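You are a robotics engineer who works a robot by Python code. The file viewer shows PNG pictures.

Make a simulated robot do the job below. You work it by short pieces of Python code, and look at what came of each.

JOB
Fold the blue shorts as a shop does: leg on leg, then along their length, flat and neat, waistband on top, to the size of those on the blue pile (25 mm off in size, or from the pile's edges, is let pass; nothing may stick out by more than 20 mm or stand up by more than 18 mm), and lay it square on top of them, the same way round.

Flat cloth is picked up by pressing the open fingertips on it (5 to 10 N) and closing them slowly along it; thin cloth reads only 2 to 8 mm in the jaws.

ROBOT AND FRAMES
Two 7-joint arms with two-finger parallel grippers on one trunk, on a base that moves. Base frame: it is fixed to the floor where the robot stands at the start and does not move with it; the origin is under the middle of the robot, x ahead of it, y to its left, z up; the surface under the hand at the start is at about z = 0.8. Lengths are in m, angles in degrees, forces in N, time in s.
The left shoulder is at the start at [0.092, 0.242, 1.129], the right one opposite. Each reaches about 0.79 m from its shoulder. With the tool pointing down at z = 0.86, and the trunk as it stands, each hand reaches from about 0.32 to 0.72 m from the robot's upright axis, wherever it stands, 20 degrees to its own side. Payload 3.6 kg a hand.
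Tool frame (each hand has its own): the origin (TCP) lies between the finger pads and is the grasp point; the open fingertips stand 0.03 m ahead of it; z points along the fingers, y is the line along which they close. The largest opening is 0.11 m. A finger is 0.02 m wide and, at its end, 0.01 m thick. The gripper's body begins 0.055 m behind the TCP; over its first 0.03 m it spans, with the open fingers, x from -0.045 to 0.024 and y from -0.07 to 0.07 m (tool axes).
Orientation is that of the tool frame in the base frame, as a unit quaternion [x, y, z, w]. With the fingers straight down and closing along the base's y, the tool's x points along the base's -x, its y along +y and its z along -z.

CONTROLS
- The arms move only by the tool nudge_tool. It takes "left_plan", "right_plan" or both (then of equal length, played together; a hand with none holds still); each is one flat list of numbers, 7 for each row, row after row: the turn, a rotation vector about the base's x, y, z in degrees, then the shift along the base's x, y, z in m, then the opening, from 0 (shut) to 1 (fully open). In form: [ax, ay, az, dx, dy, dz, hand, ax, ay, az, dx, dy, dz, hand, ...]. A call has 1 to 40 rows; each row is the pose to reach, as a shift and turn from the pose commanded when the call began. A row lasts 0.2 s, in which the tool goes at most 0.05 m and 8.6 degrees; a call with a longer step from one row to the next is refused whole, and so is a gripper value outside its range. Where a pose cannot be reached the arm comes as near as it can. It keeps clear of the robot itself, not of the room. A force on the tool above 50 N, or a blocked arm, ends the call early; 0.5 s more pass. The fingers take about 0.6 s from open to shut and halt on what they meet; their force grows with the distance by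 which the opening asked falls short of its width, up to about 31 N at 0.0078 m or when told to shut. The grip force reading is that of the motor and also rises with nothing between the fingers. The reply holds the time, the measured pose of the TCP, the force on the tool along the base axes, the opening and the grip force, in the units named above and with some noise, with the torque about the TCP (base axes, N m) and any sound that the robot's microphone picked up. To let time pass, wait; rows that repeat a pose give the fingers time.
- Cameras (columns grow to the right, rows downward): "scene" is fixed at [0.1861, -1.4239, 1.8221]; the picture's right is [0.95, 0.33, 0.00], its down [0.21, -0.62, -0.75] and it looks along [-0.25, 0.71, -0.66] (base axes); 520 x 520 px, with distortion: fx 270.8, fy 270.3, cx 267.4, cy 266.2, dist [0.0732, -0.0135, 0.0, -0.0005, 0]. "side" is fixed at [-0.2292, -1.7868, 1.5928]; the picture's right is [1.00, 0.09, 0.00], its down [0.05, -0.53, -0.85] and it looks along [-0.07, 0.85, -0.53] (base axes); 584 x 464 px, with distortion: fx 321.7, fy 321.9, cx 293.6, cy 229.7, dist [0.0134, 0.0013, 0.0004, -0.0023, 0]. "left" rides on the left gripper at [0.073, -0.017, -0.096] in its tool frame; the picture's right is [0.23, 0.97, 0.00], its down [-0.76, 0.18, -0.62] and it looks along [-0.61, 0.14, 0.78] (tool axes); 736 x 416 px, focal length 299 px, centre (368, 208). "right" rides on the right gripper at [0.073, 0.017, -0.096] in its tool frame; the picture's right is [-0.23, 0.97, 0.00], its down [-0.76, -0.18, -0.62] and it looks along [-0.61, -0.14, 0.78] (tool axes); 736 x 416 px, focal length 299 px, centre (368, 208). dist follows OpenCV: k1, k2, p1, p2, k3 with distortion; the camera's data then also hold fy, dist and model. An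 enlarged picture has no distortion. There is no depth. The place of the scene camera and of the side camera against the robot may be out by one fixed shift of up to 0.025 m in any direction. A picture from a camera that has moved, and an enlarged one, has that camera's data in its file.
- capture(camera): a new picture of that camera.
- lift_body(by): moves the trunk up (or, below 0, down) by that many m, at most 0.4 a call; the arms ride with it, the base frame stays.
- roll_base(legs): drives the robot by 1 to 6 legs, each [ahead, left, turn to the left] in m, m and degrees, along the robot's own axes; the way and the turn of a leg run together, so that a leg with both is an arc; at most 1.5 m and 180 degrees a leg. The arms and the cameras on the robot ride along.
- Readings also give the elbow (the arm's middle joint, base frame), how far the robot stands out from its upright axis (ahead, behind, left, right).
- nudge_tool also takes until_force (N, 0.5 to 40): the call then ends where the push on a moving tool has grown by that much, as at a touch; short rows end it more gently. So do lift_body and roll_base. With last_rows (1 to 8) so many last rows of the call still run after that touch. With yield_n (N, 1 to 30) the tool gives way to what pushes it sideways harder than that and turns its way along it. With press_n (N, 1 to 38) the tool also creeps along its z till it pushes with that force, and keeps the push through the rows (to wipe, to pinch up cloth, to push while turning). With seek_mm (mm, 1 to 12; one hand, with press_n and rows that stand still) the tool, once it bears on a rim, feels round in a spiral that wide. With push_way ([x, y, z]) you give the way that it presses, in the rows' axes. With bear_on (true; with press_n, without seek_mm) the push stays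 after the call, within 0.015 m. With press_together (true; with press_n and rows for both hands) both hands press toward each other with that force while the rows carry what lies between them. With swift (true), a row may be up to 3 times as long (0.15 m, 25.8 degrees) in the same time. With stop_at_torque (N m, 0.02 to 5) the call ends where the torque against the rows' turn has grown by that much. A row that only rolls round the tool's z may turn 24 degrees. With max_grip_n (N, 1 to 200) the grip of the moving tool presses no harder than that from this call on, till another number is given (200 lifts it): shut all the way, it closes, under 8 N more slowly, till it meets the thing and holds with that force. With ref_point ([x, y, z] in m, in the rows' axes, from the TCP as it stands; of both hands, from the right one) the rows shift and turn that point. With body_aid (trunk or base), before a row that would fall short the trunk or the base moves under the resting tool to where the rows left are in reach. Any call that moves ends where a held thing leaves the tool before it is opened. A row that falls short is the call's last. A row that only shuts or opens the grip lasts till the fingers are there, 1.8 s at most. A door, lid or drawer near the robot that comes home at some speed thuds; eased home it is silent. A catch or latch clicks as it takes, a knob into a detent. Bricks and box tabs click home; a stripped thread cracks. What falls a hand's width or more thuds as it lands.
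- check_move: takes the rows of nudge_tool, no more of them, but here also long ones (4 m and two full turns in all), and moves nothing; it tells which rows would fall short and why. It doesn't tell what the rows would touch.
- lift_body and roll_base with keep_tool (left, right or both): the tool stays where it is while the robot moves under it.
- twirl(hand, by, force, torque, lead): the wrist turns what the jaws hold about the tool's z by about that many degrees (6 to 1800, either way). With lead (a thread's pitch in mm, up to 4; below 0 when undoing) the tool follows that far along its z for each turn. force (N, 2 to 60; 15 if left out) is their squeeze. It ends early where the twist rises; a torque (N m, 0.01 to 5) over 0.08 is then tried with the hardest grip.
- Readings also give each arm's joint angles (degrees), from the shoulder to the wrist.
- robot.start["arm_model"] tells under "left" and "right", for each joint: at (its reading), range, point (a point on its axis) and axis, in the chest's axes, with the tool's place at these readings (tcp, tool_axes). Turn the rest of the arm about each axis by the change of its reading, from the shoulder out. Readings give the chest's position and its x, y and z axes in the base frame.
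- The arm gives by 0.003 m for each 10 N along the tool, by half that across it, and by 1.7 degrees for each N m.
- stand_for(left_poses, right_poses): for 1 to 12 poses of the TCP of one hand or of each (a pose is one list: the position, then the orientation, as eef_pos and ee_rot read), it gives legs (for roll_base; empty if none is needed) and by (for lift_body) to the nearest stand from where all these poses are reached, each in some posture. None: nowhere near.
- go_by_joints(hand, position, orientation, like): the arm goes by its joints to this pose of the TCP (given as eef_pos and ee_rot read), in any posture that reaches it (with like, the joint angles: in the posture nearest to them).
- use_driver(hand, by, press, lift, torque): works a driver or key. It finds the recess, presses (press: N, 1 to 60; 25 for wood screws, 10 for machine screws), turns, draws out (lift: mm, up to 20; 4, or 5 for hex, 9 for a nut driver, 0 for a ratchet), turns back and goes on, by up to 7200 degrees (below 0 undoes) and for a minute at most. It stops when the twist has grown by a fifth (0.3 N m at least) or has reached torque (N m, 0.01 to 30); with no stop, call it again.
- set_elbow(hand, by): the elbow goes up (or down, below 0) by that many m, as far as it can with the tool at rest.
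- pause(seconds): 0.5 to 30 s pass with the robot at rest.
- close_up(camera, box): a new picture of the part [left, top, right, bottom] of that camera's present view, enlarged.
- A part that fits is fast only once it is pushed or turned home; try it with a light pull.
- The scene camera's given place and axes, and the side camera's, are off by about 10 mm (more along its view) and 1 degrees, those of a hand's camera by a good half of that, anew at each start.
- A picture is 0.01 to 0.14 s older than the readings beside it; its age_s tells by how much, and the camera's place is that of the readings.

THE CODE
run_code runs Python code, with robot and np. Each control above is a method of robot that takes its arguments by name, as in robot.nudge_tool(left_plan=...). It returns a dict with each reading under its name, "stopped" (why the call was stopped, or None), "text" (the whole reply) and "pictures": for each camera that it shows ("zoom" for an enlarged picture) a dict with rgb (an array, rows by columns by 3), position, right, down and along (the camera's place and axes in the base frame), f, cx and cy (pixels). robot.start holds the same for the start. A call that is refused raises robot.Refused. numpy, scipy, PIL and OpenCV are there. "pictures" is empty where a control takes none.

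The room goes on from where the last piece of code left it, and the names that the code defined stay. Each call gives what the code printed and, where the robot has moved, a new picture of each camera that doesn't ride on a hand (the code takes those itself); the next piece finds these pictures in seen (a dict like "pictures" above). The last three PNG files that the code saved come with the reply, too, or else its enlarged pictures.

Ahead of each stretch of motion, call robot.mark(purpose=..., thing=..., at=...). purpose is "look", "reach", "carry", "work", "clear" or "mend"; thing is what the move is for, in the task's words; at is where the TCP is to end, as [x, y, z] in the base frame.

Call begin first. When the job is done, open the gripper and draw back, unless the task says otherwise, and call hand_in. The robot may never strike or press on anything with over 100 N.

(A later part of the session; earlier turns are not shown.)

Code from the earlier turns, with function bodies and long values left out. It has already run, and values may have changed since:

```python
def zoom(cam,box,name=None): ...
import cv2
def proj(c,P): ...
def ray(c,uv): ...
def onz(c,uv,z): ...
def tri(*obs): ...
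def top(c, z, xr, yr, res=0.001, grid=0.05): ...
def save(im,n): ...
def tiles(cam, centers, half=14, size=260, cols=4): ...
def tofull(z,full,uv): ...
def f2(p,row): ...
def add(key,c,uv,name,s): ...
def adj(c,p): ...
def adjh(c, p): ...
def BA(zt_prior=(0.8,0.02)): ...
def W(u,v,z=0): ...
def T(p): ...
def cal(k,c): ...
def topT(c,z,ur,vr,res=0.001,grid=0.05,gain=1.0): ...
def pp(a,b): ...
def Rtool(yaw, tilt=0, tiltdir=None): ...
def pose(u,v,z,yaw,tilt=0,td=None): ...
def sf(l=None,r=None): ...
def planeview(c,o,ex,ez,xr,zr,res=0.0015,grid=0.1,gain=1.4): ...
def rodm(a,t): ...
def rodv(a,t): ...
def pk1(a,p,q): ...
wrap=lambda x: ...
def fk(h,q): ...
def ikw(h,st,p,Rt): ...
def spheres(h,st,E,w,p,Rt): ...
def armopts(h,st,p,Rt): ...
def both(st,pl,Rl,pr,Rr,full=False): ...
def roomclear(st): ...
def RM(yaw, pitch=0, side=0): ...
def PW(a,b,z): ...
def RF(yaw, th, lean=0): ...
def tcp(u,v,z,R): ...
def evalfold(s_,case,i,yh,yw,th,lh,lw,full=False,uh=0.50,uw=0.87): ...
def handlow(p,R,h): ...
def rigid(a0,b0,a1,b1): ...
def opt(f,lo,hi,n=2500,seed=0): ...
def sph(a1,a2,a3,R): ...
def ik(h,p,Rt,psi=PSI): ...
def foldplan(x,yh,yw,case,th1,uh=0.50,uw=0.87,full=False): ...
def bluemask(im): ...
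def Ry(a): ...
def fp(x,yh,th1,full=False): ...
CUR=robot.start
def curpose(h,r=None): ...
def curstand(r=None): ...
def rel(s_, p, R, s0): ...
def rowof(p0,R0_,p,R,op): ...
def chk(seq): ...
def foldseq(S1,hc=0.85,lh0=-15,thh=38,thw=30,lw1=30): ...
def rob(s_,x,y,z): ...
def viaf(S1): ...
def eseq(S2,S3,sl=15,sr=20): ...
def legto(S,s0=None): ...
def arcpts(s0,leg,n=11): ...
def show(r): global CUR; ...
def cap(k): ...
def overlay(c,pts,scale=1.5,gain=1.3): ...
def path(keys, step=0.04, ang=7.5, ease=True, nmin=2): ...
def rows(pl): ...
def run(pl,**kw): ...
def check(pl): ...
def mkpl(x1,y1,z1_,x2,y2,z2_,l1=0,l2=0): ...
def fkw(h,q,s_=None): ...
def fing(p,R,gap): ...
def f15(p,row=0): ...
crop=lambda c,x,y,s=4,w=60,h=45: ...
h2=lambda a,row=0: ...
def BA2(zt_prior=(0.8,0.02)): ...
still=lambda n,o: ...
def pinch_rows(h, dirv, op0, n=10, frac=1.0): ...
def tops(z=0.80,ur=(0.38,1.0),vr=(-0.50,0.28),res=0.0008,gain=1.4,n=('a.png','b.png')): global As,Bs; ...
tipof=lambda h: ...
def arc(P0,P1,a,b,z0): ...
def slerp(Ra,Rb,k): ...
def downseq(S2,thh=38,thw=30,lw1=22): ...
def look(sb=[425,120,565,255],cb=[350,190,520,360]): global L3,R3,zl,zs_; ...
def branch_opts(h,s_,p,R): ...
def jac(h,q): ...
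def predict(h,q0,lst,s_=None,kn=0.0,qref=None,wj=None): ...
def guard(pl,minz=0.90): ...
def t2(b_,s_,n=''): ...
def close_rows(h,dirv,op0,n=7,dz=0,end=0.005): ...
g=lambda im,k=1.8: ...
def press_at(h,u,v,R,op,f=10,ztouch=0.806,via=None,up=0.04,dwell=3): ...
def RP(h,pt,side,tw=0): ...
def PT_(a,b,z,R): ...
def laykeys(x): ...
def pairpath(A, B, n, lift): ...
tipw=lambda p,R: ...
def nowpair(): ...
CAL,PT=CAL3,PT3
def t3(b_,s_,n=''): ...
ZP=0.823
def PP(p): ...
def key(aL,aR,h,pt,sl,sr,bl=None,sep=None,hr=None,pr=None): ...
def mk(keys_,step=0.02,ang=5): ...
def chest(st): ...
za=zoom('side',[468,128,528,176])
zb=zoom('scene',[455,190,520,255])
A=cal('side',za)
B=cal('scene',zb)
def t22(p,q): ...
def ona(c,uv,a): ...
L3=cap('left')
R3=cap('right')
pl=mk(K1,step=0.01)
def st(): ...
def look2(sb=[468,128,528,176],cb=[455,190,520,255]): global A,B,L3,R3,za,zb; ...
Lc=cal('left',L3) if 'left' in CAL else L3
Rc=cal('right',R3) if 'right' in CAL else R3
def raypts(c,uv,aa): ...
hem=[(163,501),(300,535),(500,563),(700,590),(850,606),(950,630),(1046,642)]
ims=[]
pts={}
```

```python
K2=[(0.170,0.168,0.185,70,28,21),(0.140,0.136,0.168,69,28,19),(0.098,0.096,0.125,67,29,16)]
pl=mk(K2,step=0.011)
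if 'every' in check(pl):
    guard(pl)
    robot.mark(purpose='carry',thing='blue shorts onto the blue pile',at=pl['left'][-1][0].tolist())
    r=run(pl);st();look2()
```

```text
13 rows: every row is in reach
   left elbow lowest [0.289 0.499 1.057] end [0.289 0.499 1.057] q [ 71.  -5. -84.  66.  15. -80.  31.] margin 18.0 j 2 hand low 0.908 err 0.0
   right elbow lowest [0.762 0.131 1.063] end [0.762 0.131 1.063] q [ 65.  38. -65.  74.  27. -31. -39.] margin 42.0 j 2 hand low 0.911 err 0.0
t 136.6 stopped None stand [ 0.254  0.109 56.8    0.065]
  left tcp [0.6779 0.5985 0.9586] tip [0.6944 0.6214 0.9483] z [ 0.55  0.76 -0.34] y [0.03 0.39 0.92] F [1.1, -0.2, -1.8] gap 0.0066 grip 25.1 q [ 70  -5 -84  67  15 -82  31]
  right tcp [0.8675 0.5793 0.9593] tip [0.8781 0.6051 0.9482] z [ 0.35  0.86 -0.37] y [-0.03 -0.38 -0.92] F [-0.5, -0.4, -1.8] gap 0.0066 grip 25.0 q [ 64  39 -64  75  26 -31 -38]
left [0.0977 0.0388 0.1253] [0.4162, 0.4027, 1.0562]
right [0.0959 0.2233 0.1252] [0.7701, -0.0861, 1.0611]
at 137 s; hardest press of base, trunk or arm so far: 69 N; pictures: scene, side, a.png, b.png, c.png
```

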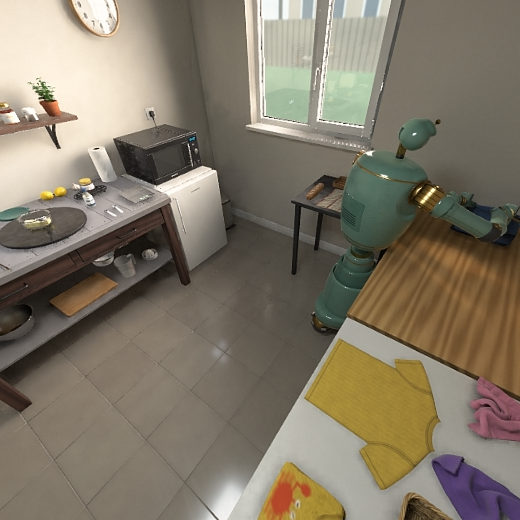

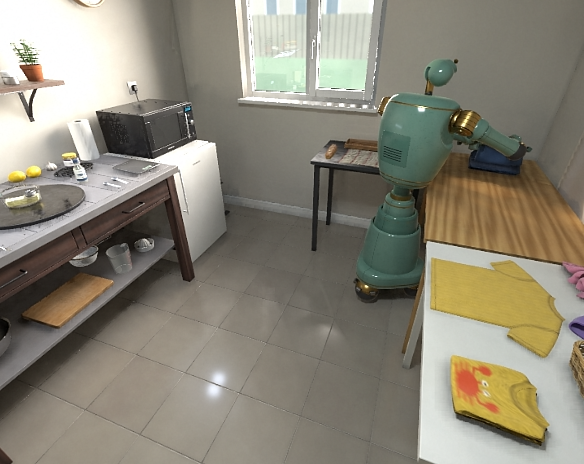

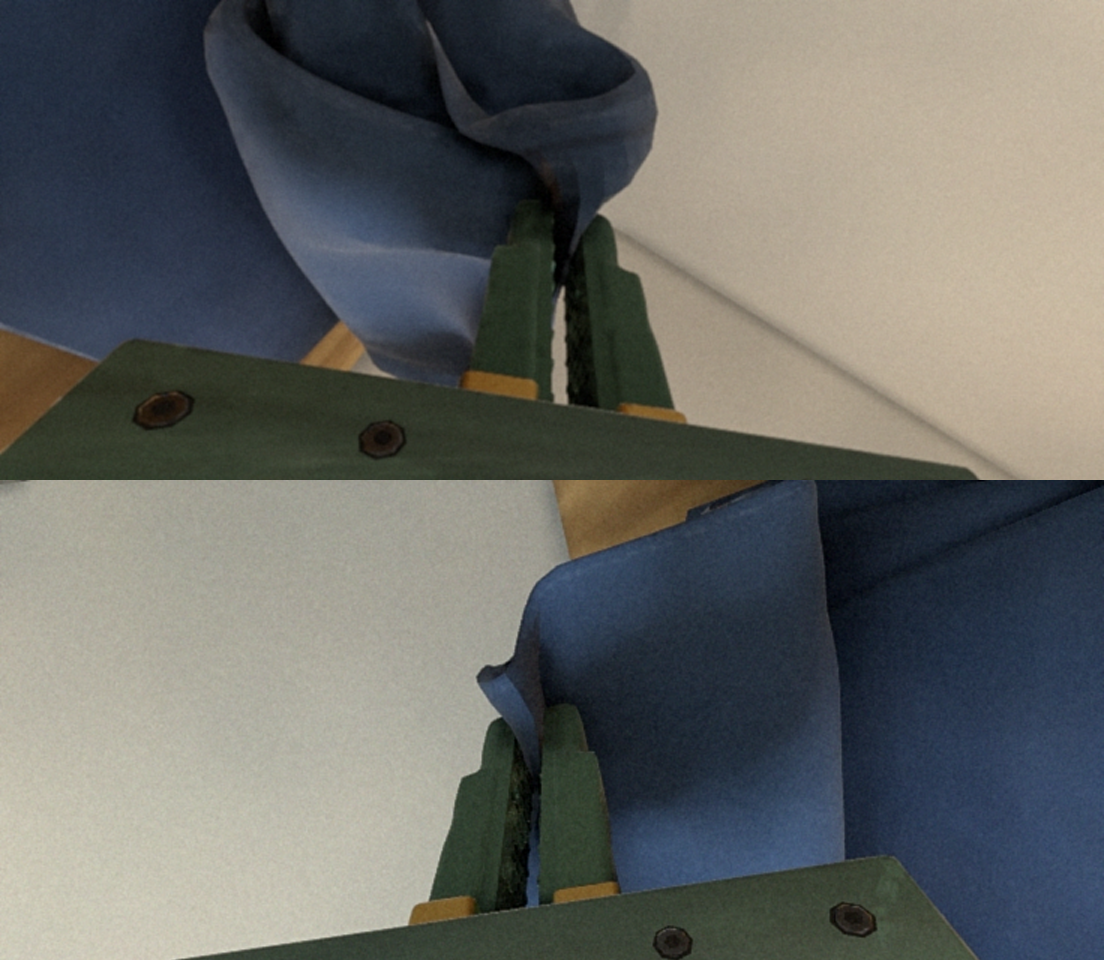

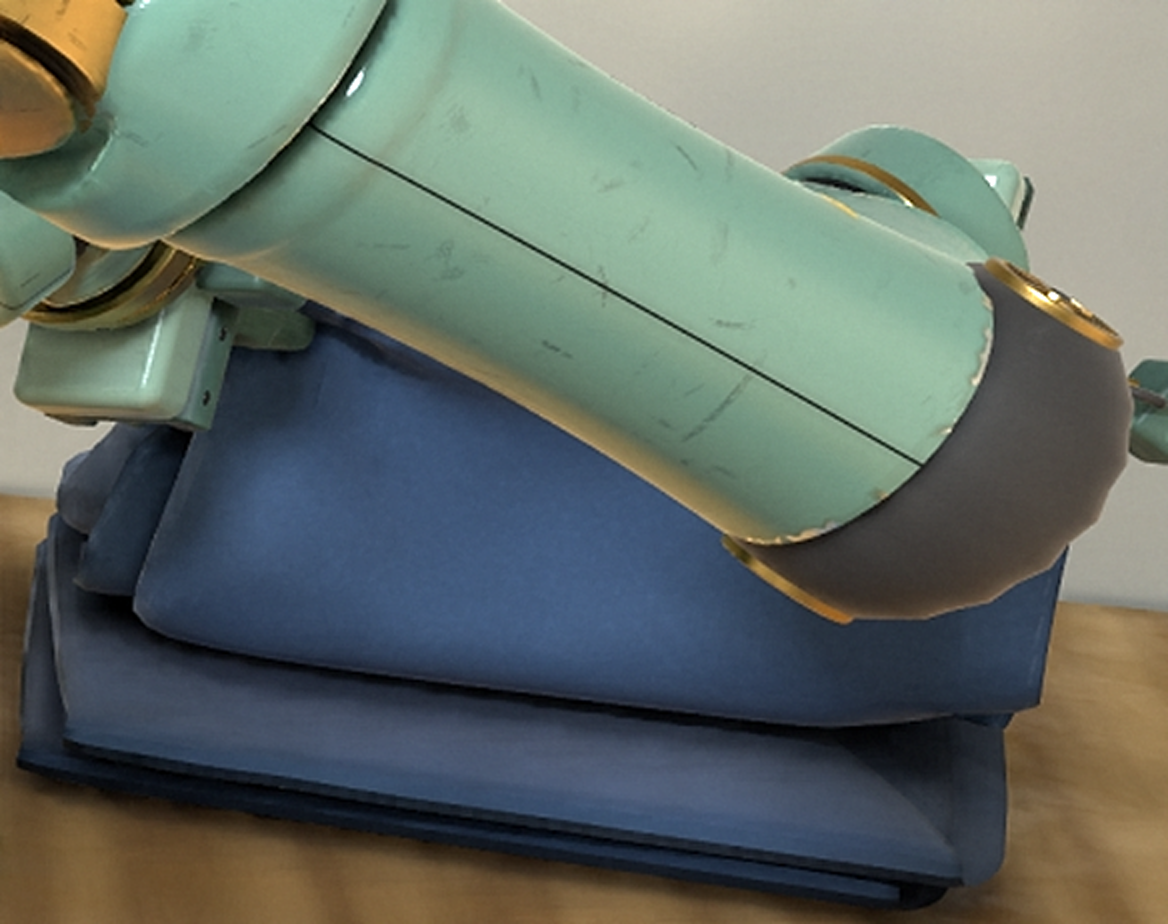

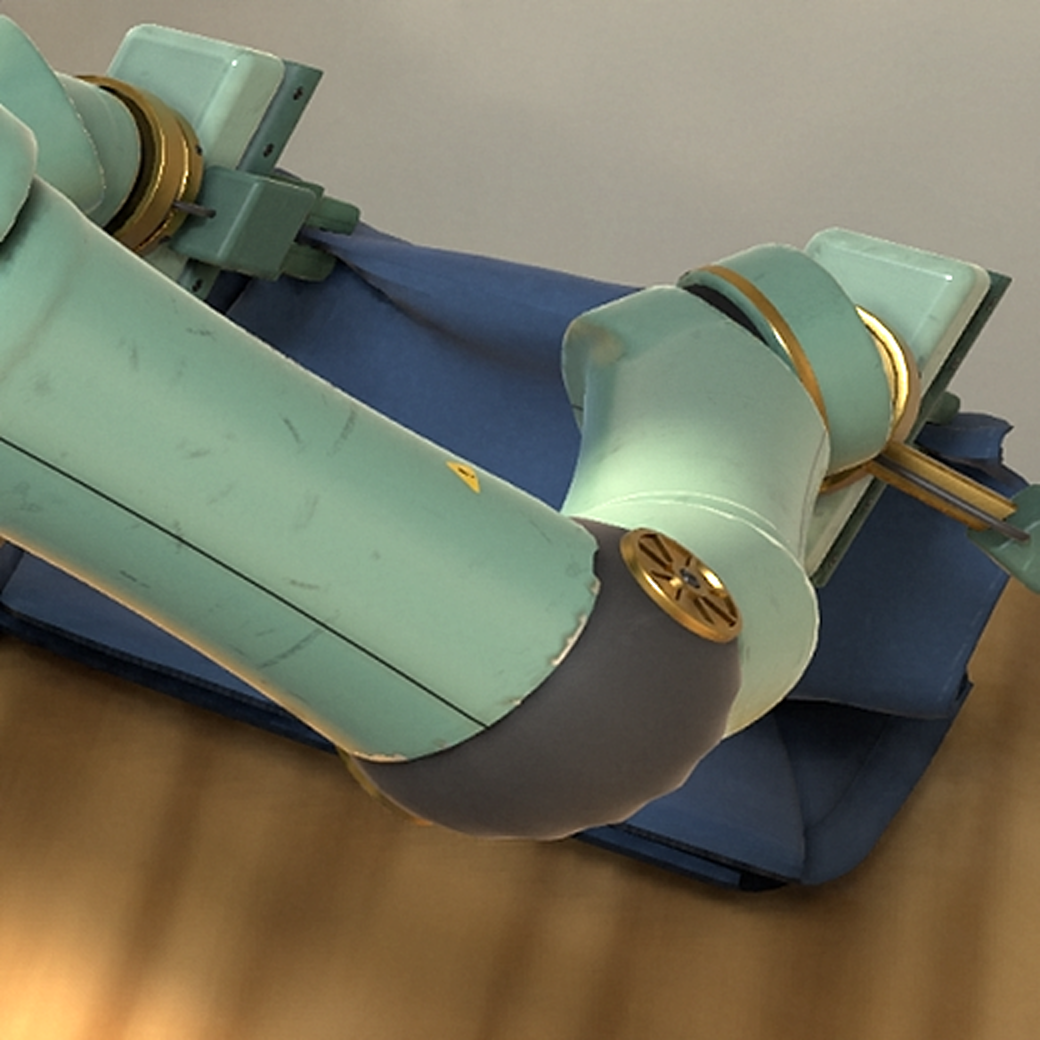

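```python
K3=[(0.052,0.051,0.072,63,30,13),(0.018,0.018,0.032,59,30,12)]
pl=mk(K3,step=0.012)
if 'every' in check(pl):
    guard(pl)
    robot.mark(purpose='carry',thing='blue shorts onto the blue pile',at=pl['left'][-1][0].tolist())
    r=run(pl,until_force=12);st();look2()
```

```text
11 rows: every row is in reach
   left elbow lowest [0.29  0.458 1.013] end [0.29  0.458 1.013] q [ 61. -10. -88.  64.  11. -81.  39.] margin 13.0 j 2 hand low 0.827 err 0.0
   right elbow lowest [0.771 0.074 1.053] end [0.771 0.074 1.053] q [ 58.  47. -70.  79.  30. -25. -42.] margin 62.0 j 2 hand low 0.833 err 0.0
t 142.7 stopped None stand [ 0.254  0.109 56.8    0.066]
  left tcp [0.6709 0.5209 0.8679] tip [0.6878 0.5419 0.8546] z [ 0.56  0.7  -0.44] y [0.04 0.51 0.86] F [1.2, 0.1, -0.5] gap 0.0063 grip 24.8 q [ 61 -10 -89  65  12 -82  40]
  right tcp [0.8631 0.5029 0.8704] tip [0.8715 0.5274 0.8553] z [ 0.28  0.82 -0.5 ] y [-0.05 -0.51 -0.86] F [-0.2, -0.2, -0.8] gap 0.0066 grip 24.3 q [ 57  48 -69  81  29 -25 -42]
left [0.0179 0.0385 0.0316] [0.407, 0.364, 1.0139]
right [0.0179 0.2228 0.0323] [0.7631, -0.1418, 1.053]
at 145 s; hardest press of base, trunk or arm so far: 69 N; pictures: scene, side, a.png, b.png, c.png
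```

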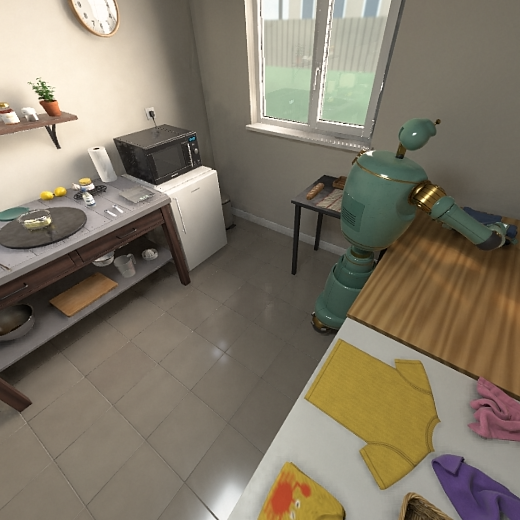

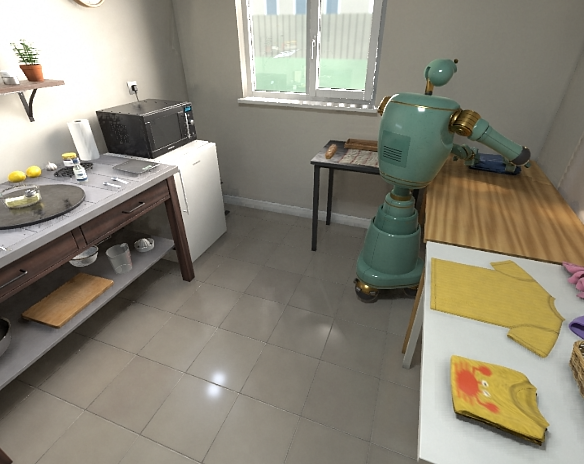

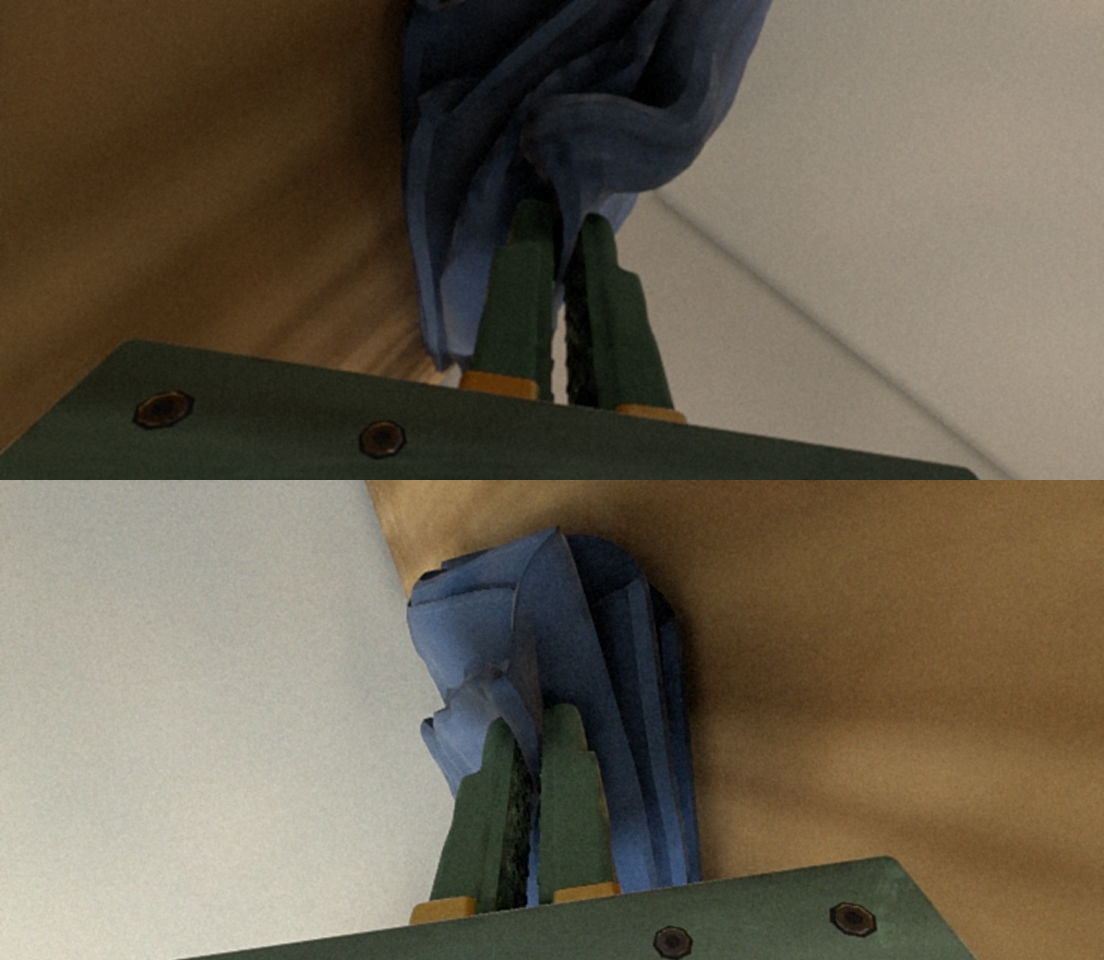

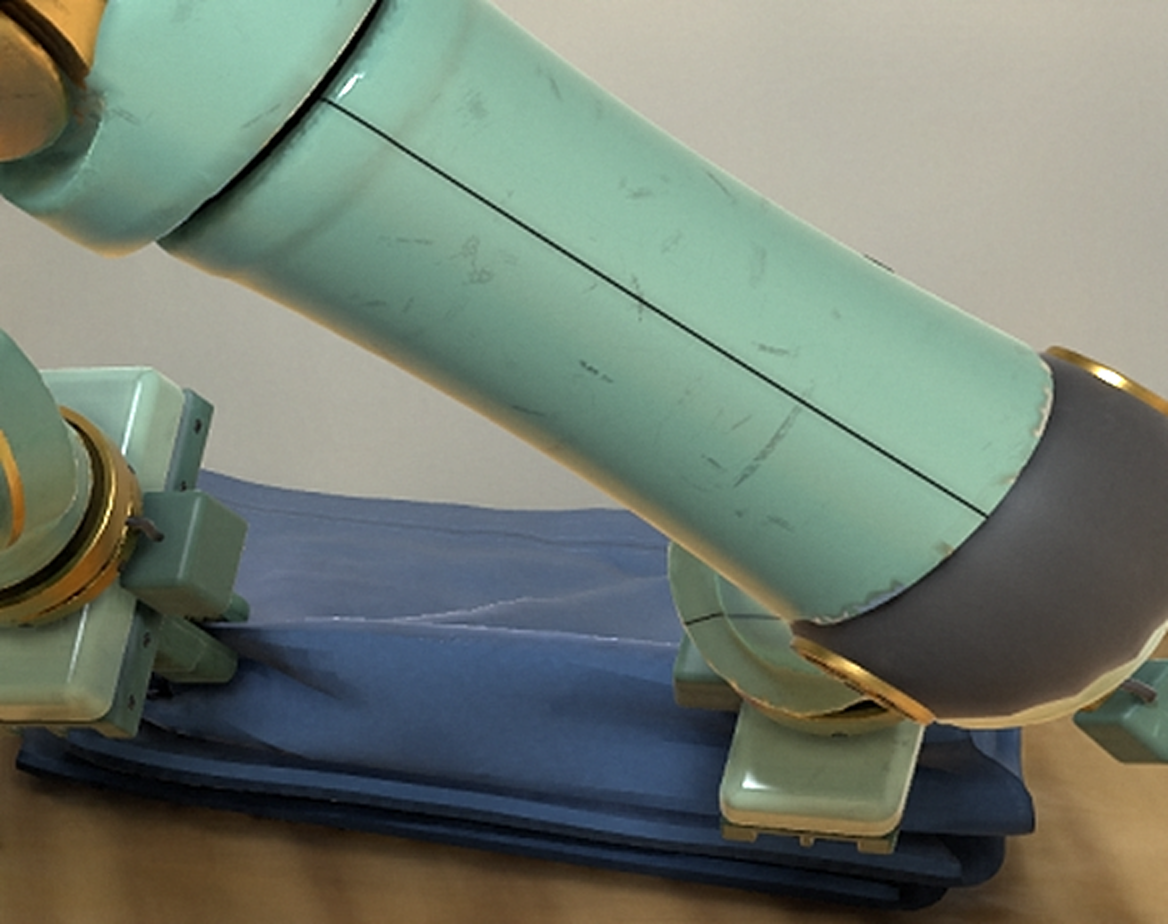

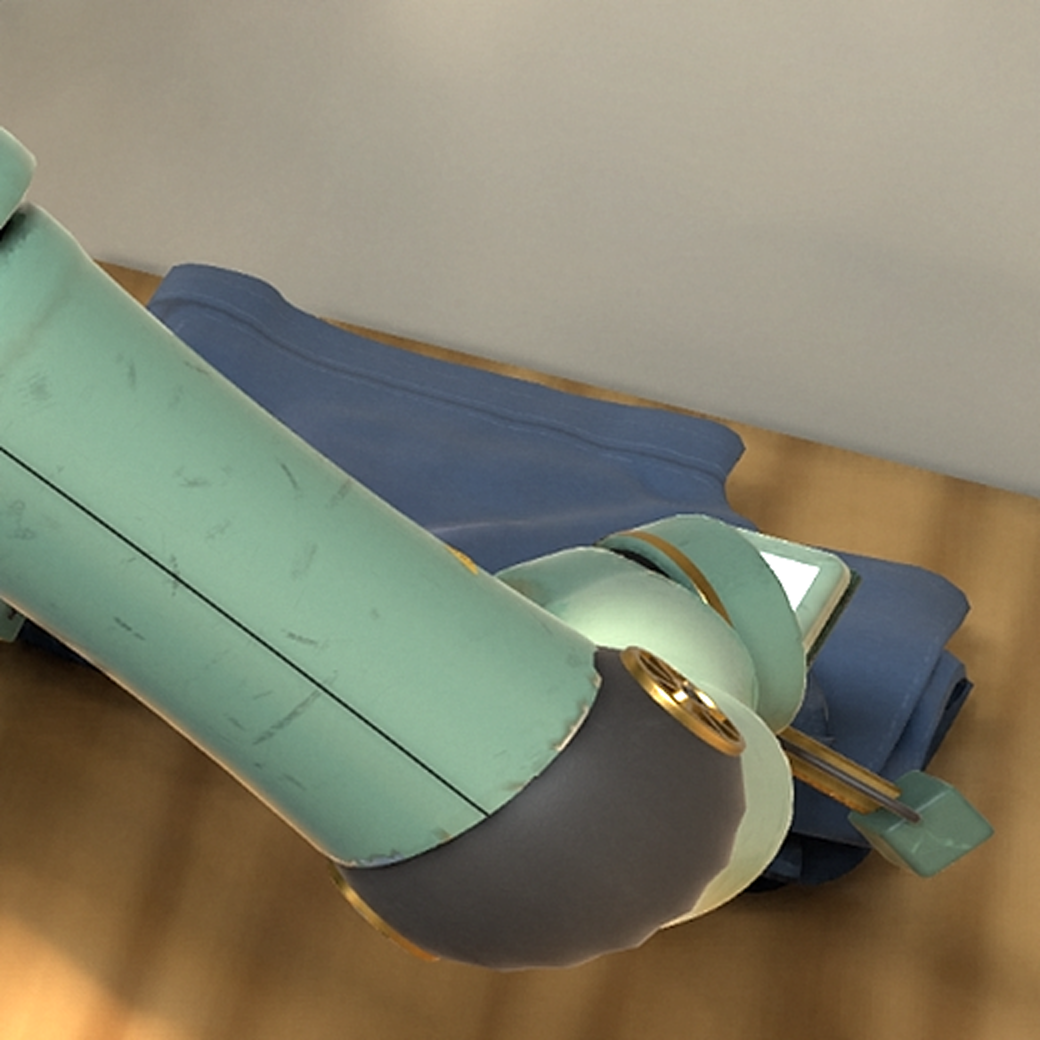

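```python
Lc=cal('left',L3);Rc=cal('right',R3)
zR=zoom('right',[230,0,530,200]);zL=zoom('left',[230,0,560,260])
save(cv2.resize(g(zR['rgb'],2.0),None,fx=1.6,fy=1.6,interpolation=cv2.INTER_CUBIC),'a.png')
save(cv2.resize(g(zL['rgb'],2.4),None,fx=1.6,fy=1.6,interpolation=cv2.INTER_CUBIC),'b.png')
pts={}
for i,uv in enumerate([(205,470),(300,493),(450,508),(630,511)]):
    for a,p in zip((0.23,0.26,0.29),raypts(A,uv,(0.23,0.26,0.29))): pts[f'{i}:{int(a*100)}']=p;print(i,PP(p).round(3))
save(overlay(B,pts,scale=2,gain=1.7),'c.png')
print(zR['rgb'].shape,zL['rgb'].shape)
```

```text
0 [0.23  0.042 0.033]
0 [0.26  0.045 0.025]
0 [0.29  0.047 0.016]
1 [0.23  0.074 0.029]
1 [0.26  0.077 0.02 ]
1 [0.29  0.08  0.012]
2 [0.23  0.123 0.03 ]
2 [0.26  0.126 0.022]
2 [0.29  0.13  0.013]
3 [0.23  0.178 0.037]
3 [0.26  0.182 0.028]
3 [0.29  0.187 0.02 ]
(416, 736, 3) (416, 736, 3)
at 146 s; hardest press of base, trunk or arm so far: 69 N; pictures: a.png, b.png, c.png
```

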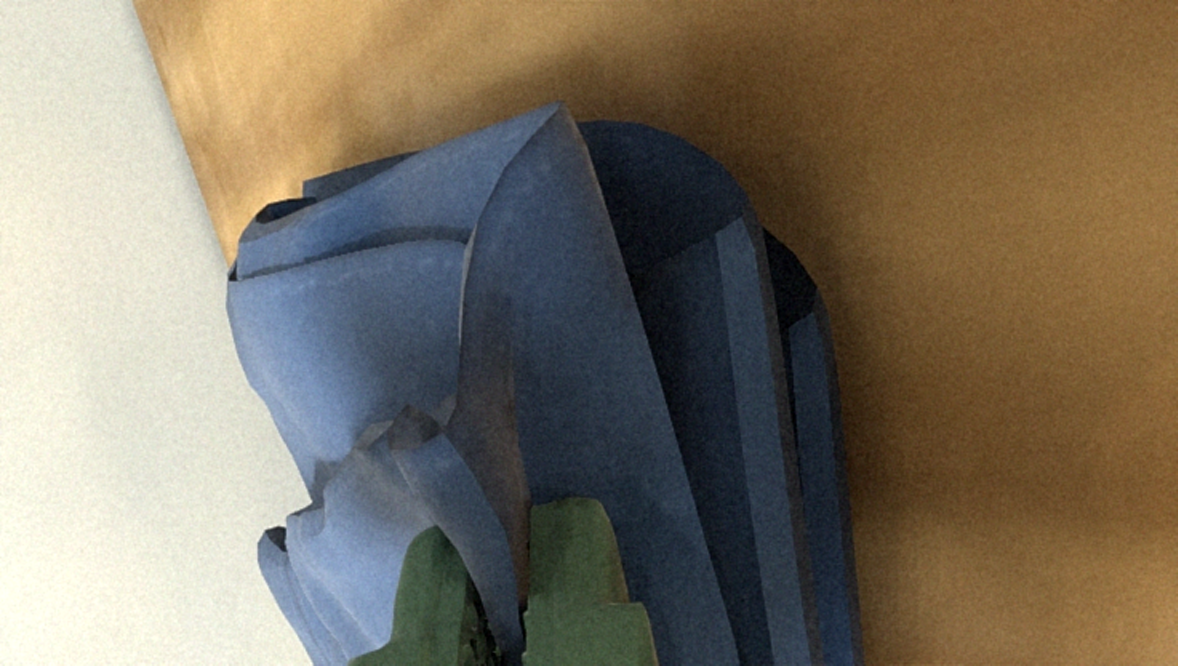

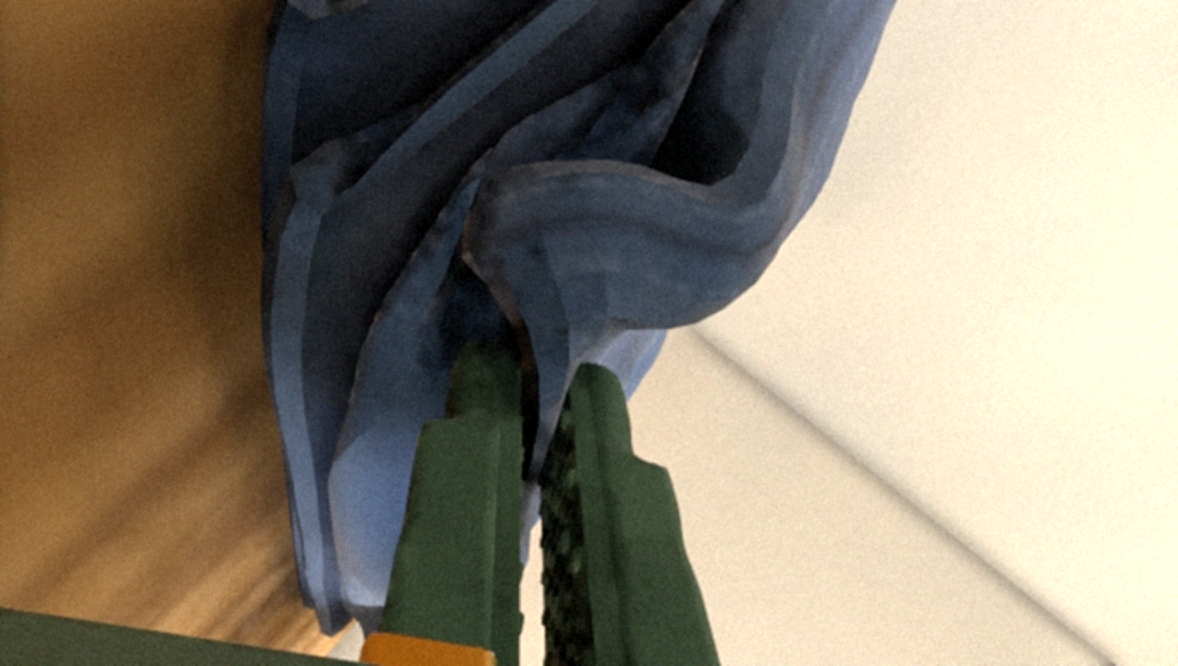

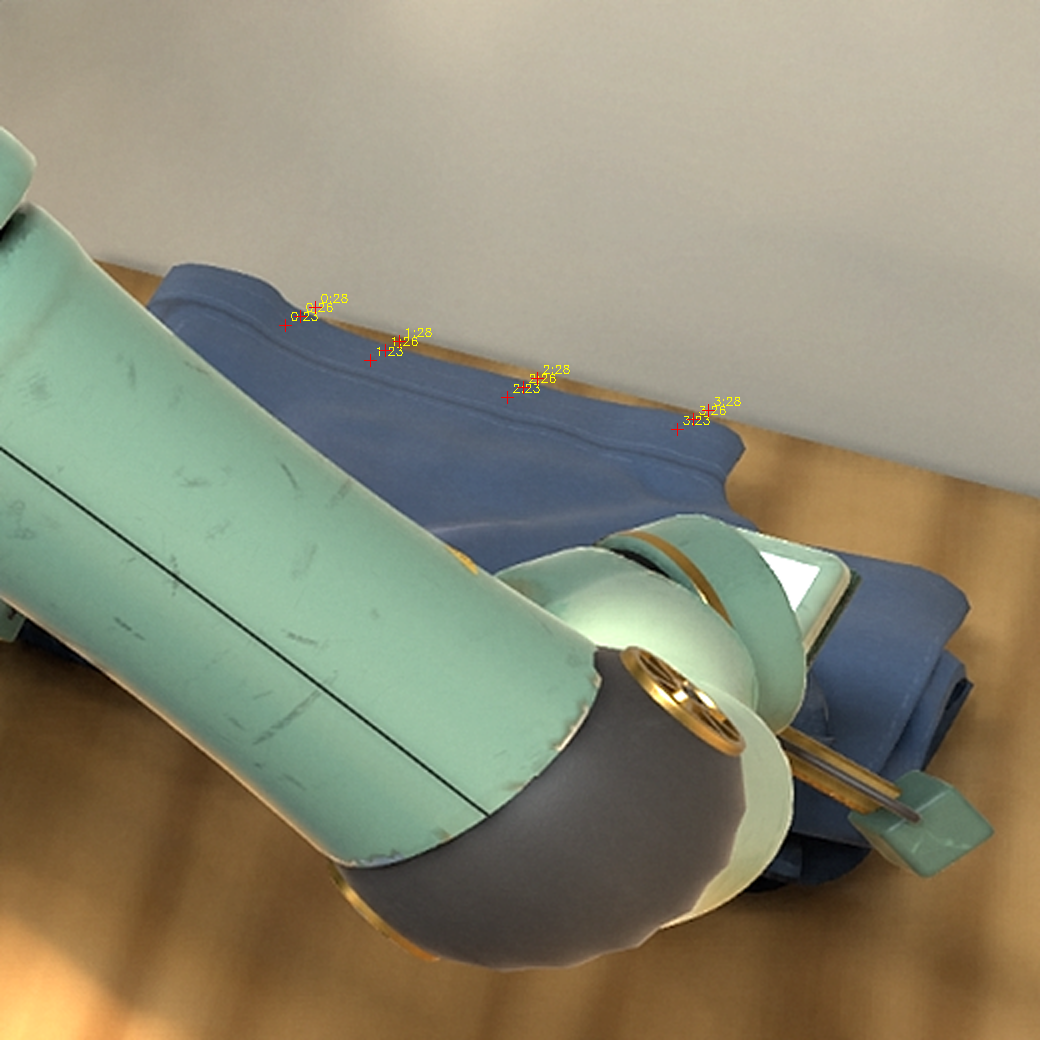

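```python
RZ=cal('right',zR)
def pz(uv,s): return (np.array(uv)+.5)/s-.5
def tRB(p,q):
    P,res=tri((RZ,pz(p,1.6)),(B,pz(q,2)));return PP(P).round(3),np.round(res,4)
print('pile hem2',tRB((303,182),(972,684)))
zb2=zoom('scene',[495,215,520,245]);save(cv2.resize(g(zb2['rgb'],2.2),None,fx=2,fy=2,interpolation=cv2.INTER_CUBIC),'c.png')
def onb(c,uv,b):
    o,d=ray(c,uv);p0=PP(o);p1=PP(o+d)-p0
    return (p0+p1*(b-p0[1])/p1[1]).round(3)
for n,uv in dict(loop_top=(240,238),loop_far=(262,205),loop_low=(315,200),hump=(228,285),corner=(560,103),upleg0=(468,243),up_mid=(350,255),lo_mid=(400,165)).items():
    print(n,[onb(RZ,pz(uv,1.6),b).tolist() for b in(0.28,0.29,0.30,0.31)])
pts={}
for n,uv in dict(lt=(240,238),lf=(262,205),ll=(315,200),hu=(228,285),co=(560,103)).items():
    for b in(0.28,0.29,0.30,0.31):
        q=onb(RZ,pz(uv,1.6),b);pts[f'{n}{int(b*100+.5)}']=PW(q[0],q[1],ZP+q[2])
save(overlay(cal('scene',zb2),pts,scale=2,gain=2.2),'b.png')
zR2=zoom('right',[265,20,385,110]);save(cv2.resize(g(zR2['rgb'],2.0),None,fx=1.6,fy=1.6,interpolation=cv2.INTER_CUBIC),'a.png')
```

```text
pile hem2 (array([0.139, 0.291, 0.015]), array([0.0055, 0.0055]))
loop_top [[0.198, 0.28, 0.019], [0.437, 0.29, -0.034], [0.676, 0.3, -0.087], [0.916, 0.31, -0.141]]
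loop_far [[0.093, 0.28, 0.037], [0.251, 0.29, -0.003], [0.409, 0.3, -0.043], [0.567, 0.31, -0.083]]
loop_low [[0.114, 0.28, 0.02], [0.288, 0.29, -0.032], [0.463, 0.3, -0.084], [0.637, 0.31, -0.137]]
hump [[1.667, 0.28, -0.265], [3.051, 0.29, -0.539], [4.435, 0.3, -0.813], [5.818, 0.31, -1.087]]
corner [[0.032, 0.28, 0.006], [0.142, 0.29, -0.057], [0.253, 0.3, -0.12], [0.363, 0.31, -0.184]]
upleg0 [[-1.319, 0.28, 0.619], [-2.262, 0.29, 1.033], [-3.204, 0.3, 1.447], [-4.146, 0.31, 1.861]]
up_mid [[2.116, 0.28, -0.619], [3.85, 0.29, -1.17], [5.584, 0.3, -1.72], [7.317, 0.31, -2.271]]
lo_mid [[0.075, 0.28, 0.015], [0.219, 0.29, -0.041], [0.363, 0.3, -0.097], [0.507, 0.31, -0.153]]
at 146 s; hardest press of base, trunk or arm so far: 69 N; pictures: c.png, b.png, a.png
```

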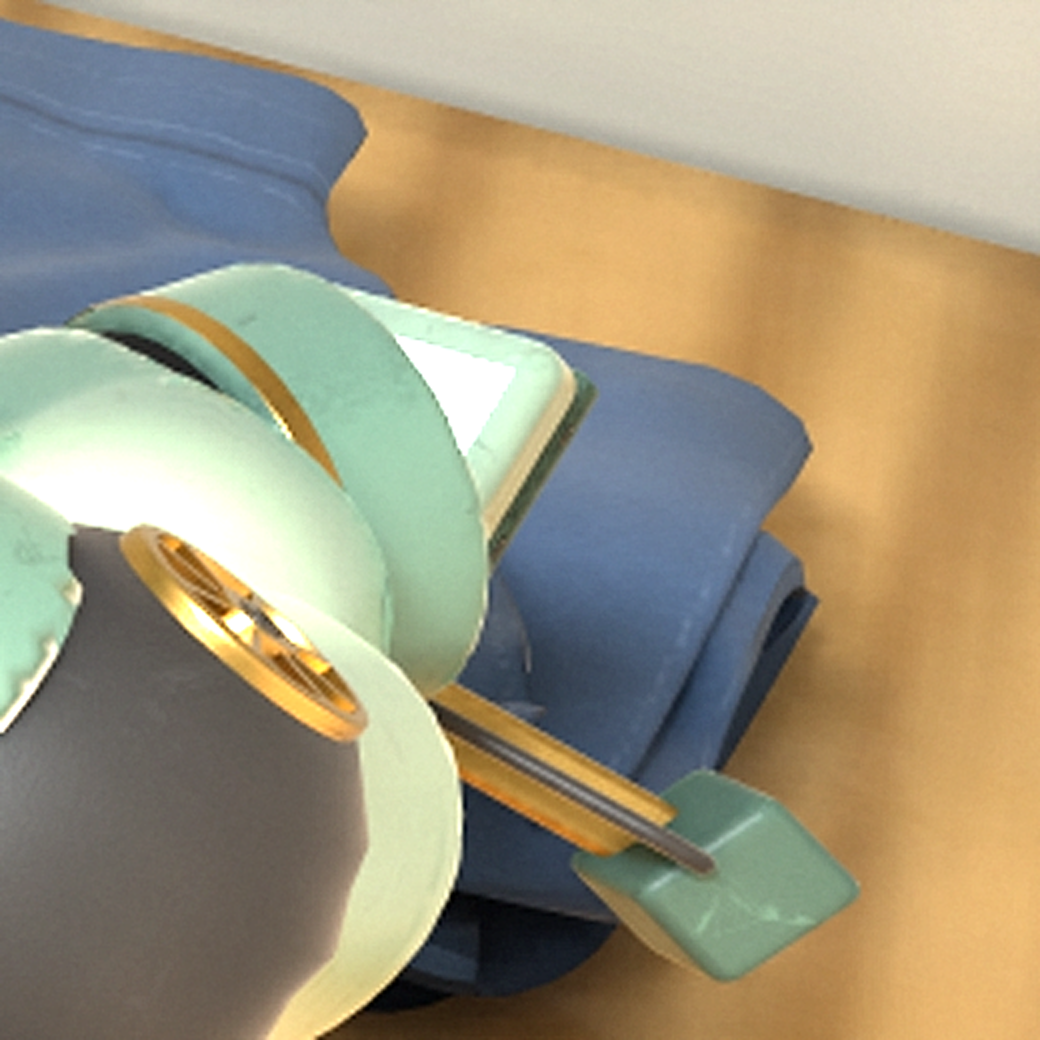

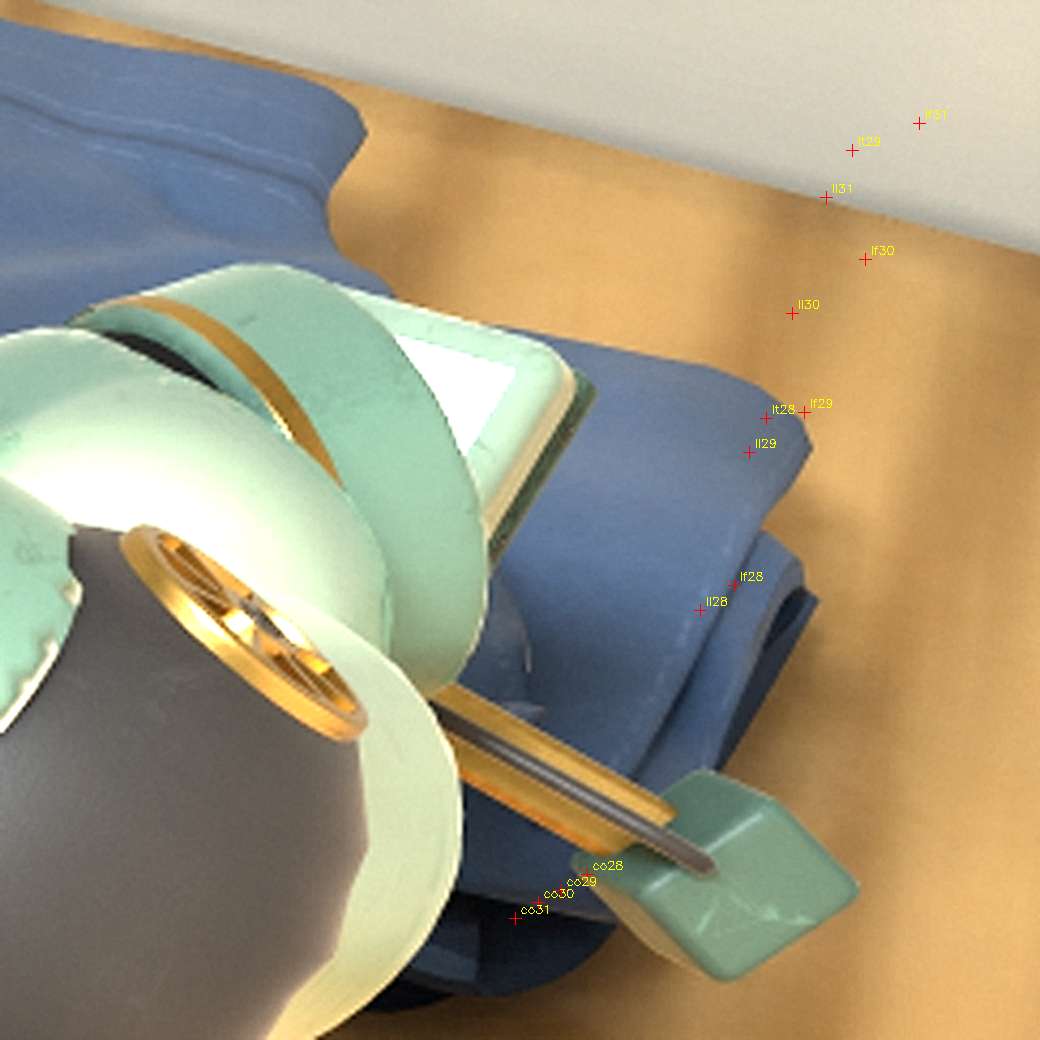

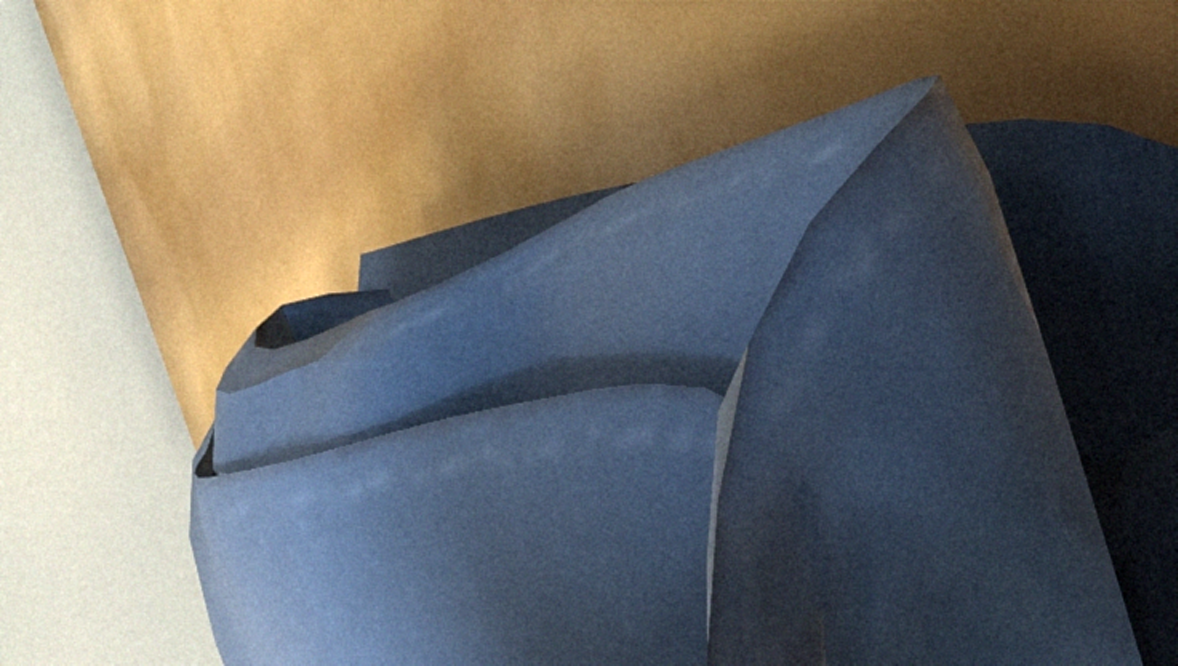

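```python
pl=mk([(0.005,-0.002,0.027,58,30,12)],step=0.005)
if 'every' in check(pl):
    guard(pl)
    robot.mark(purpose='carry',thing='blue shorts onto the blue pile',at=pl['left'][-1][0].tolist())
    r=run(pl,until_force=10);st();look2()
zR=zoom('right',[230,0,530,200]);zL=zoom('left',[230,0,560,260])
save(np.vstack([cv2.resize(g(z['rgb'],2.2),None,fx=1.4,fy=1.4,interpolation=cv2.INTER_CUBIC) for z in(zL,zR)]),'a.png')
```

```text
6 rows: every row is in reach
   left elbow lowest [0.291 0.455 1.012] end [0.291 0.455 1.012] q [ 60. -10. -89.  65.  13. -82.  40.] margin 13.0 j 2 hand low 0.823 err 0.0
   right elbow lowest [0.771 0.072 1.053] end [0.773 0.057 1.054] q [ 56.  50. -69.  83.  29. -25. -41.] margin 61.0 j 4 hand low 0.83 err 0.0
t 148.4 stopped None stand [ 0.254  0.109 56.8    0.066]
  left tcp [0.6704 0.5088 0.8641] tip [0.6874 0.5294 0.8504] z [ 0.57  0.69 -0.46] y [0.05 0.53 0.85] F [0.6, 0.1, -0.7] gap 0.0063 grip 24.8 q [ 60 -10 -89  65  12 -83  40]
  right tcp [0.8618 0.4834 0.865 ] tip [0.8703 0.5075 0.8494] z [ 0.28  0.81 -0.52] y [-0.04 -0.53 -0.85] F [0.1, 0.6, -0.6] gap 0.0066 grip 24.5 q [ 54  51 -68  84  28 -26 -41]
left [0.0055 0.0391 0.0274] [0.4061, 0.3601, 1.0099]
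right [-0.002   0.2232  0.0264] [0.76, -0.1591, 1.054]
at 149 s; hardest press of base, trunk or arm so far: 69 N; pictures: scene, side, b.png, c.png, a.png
```

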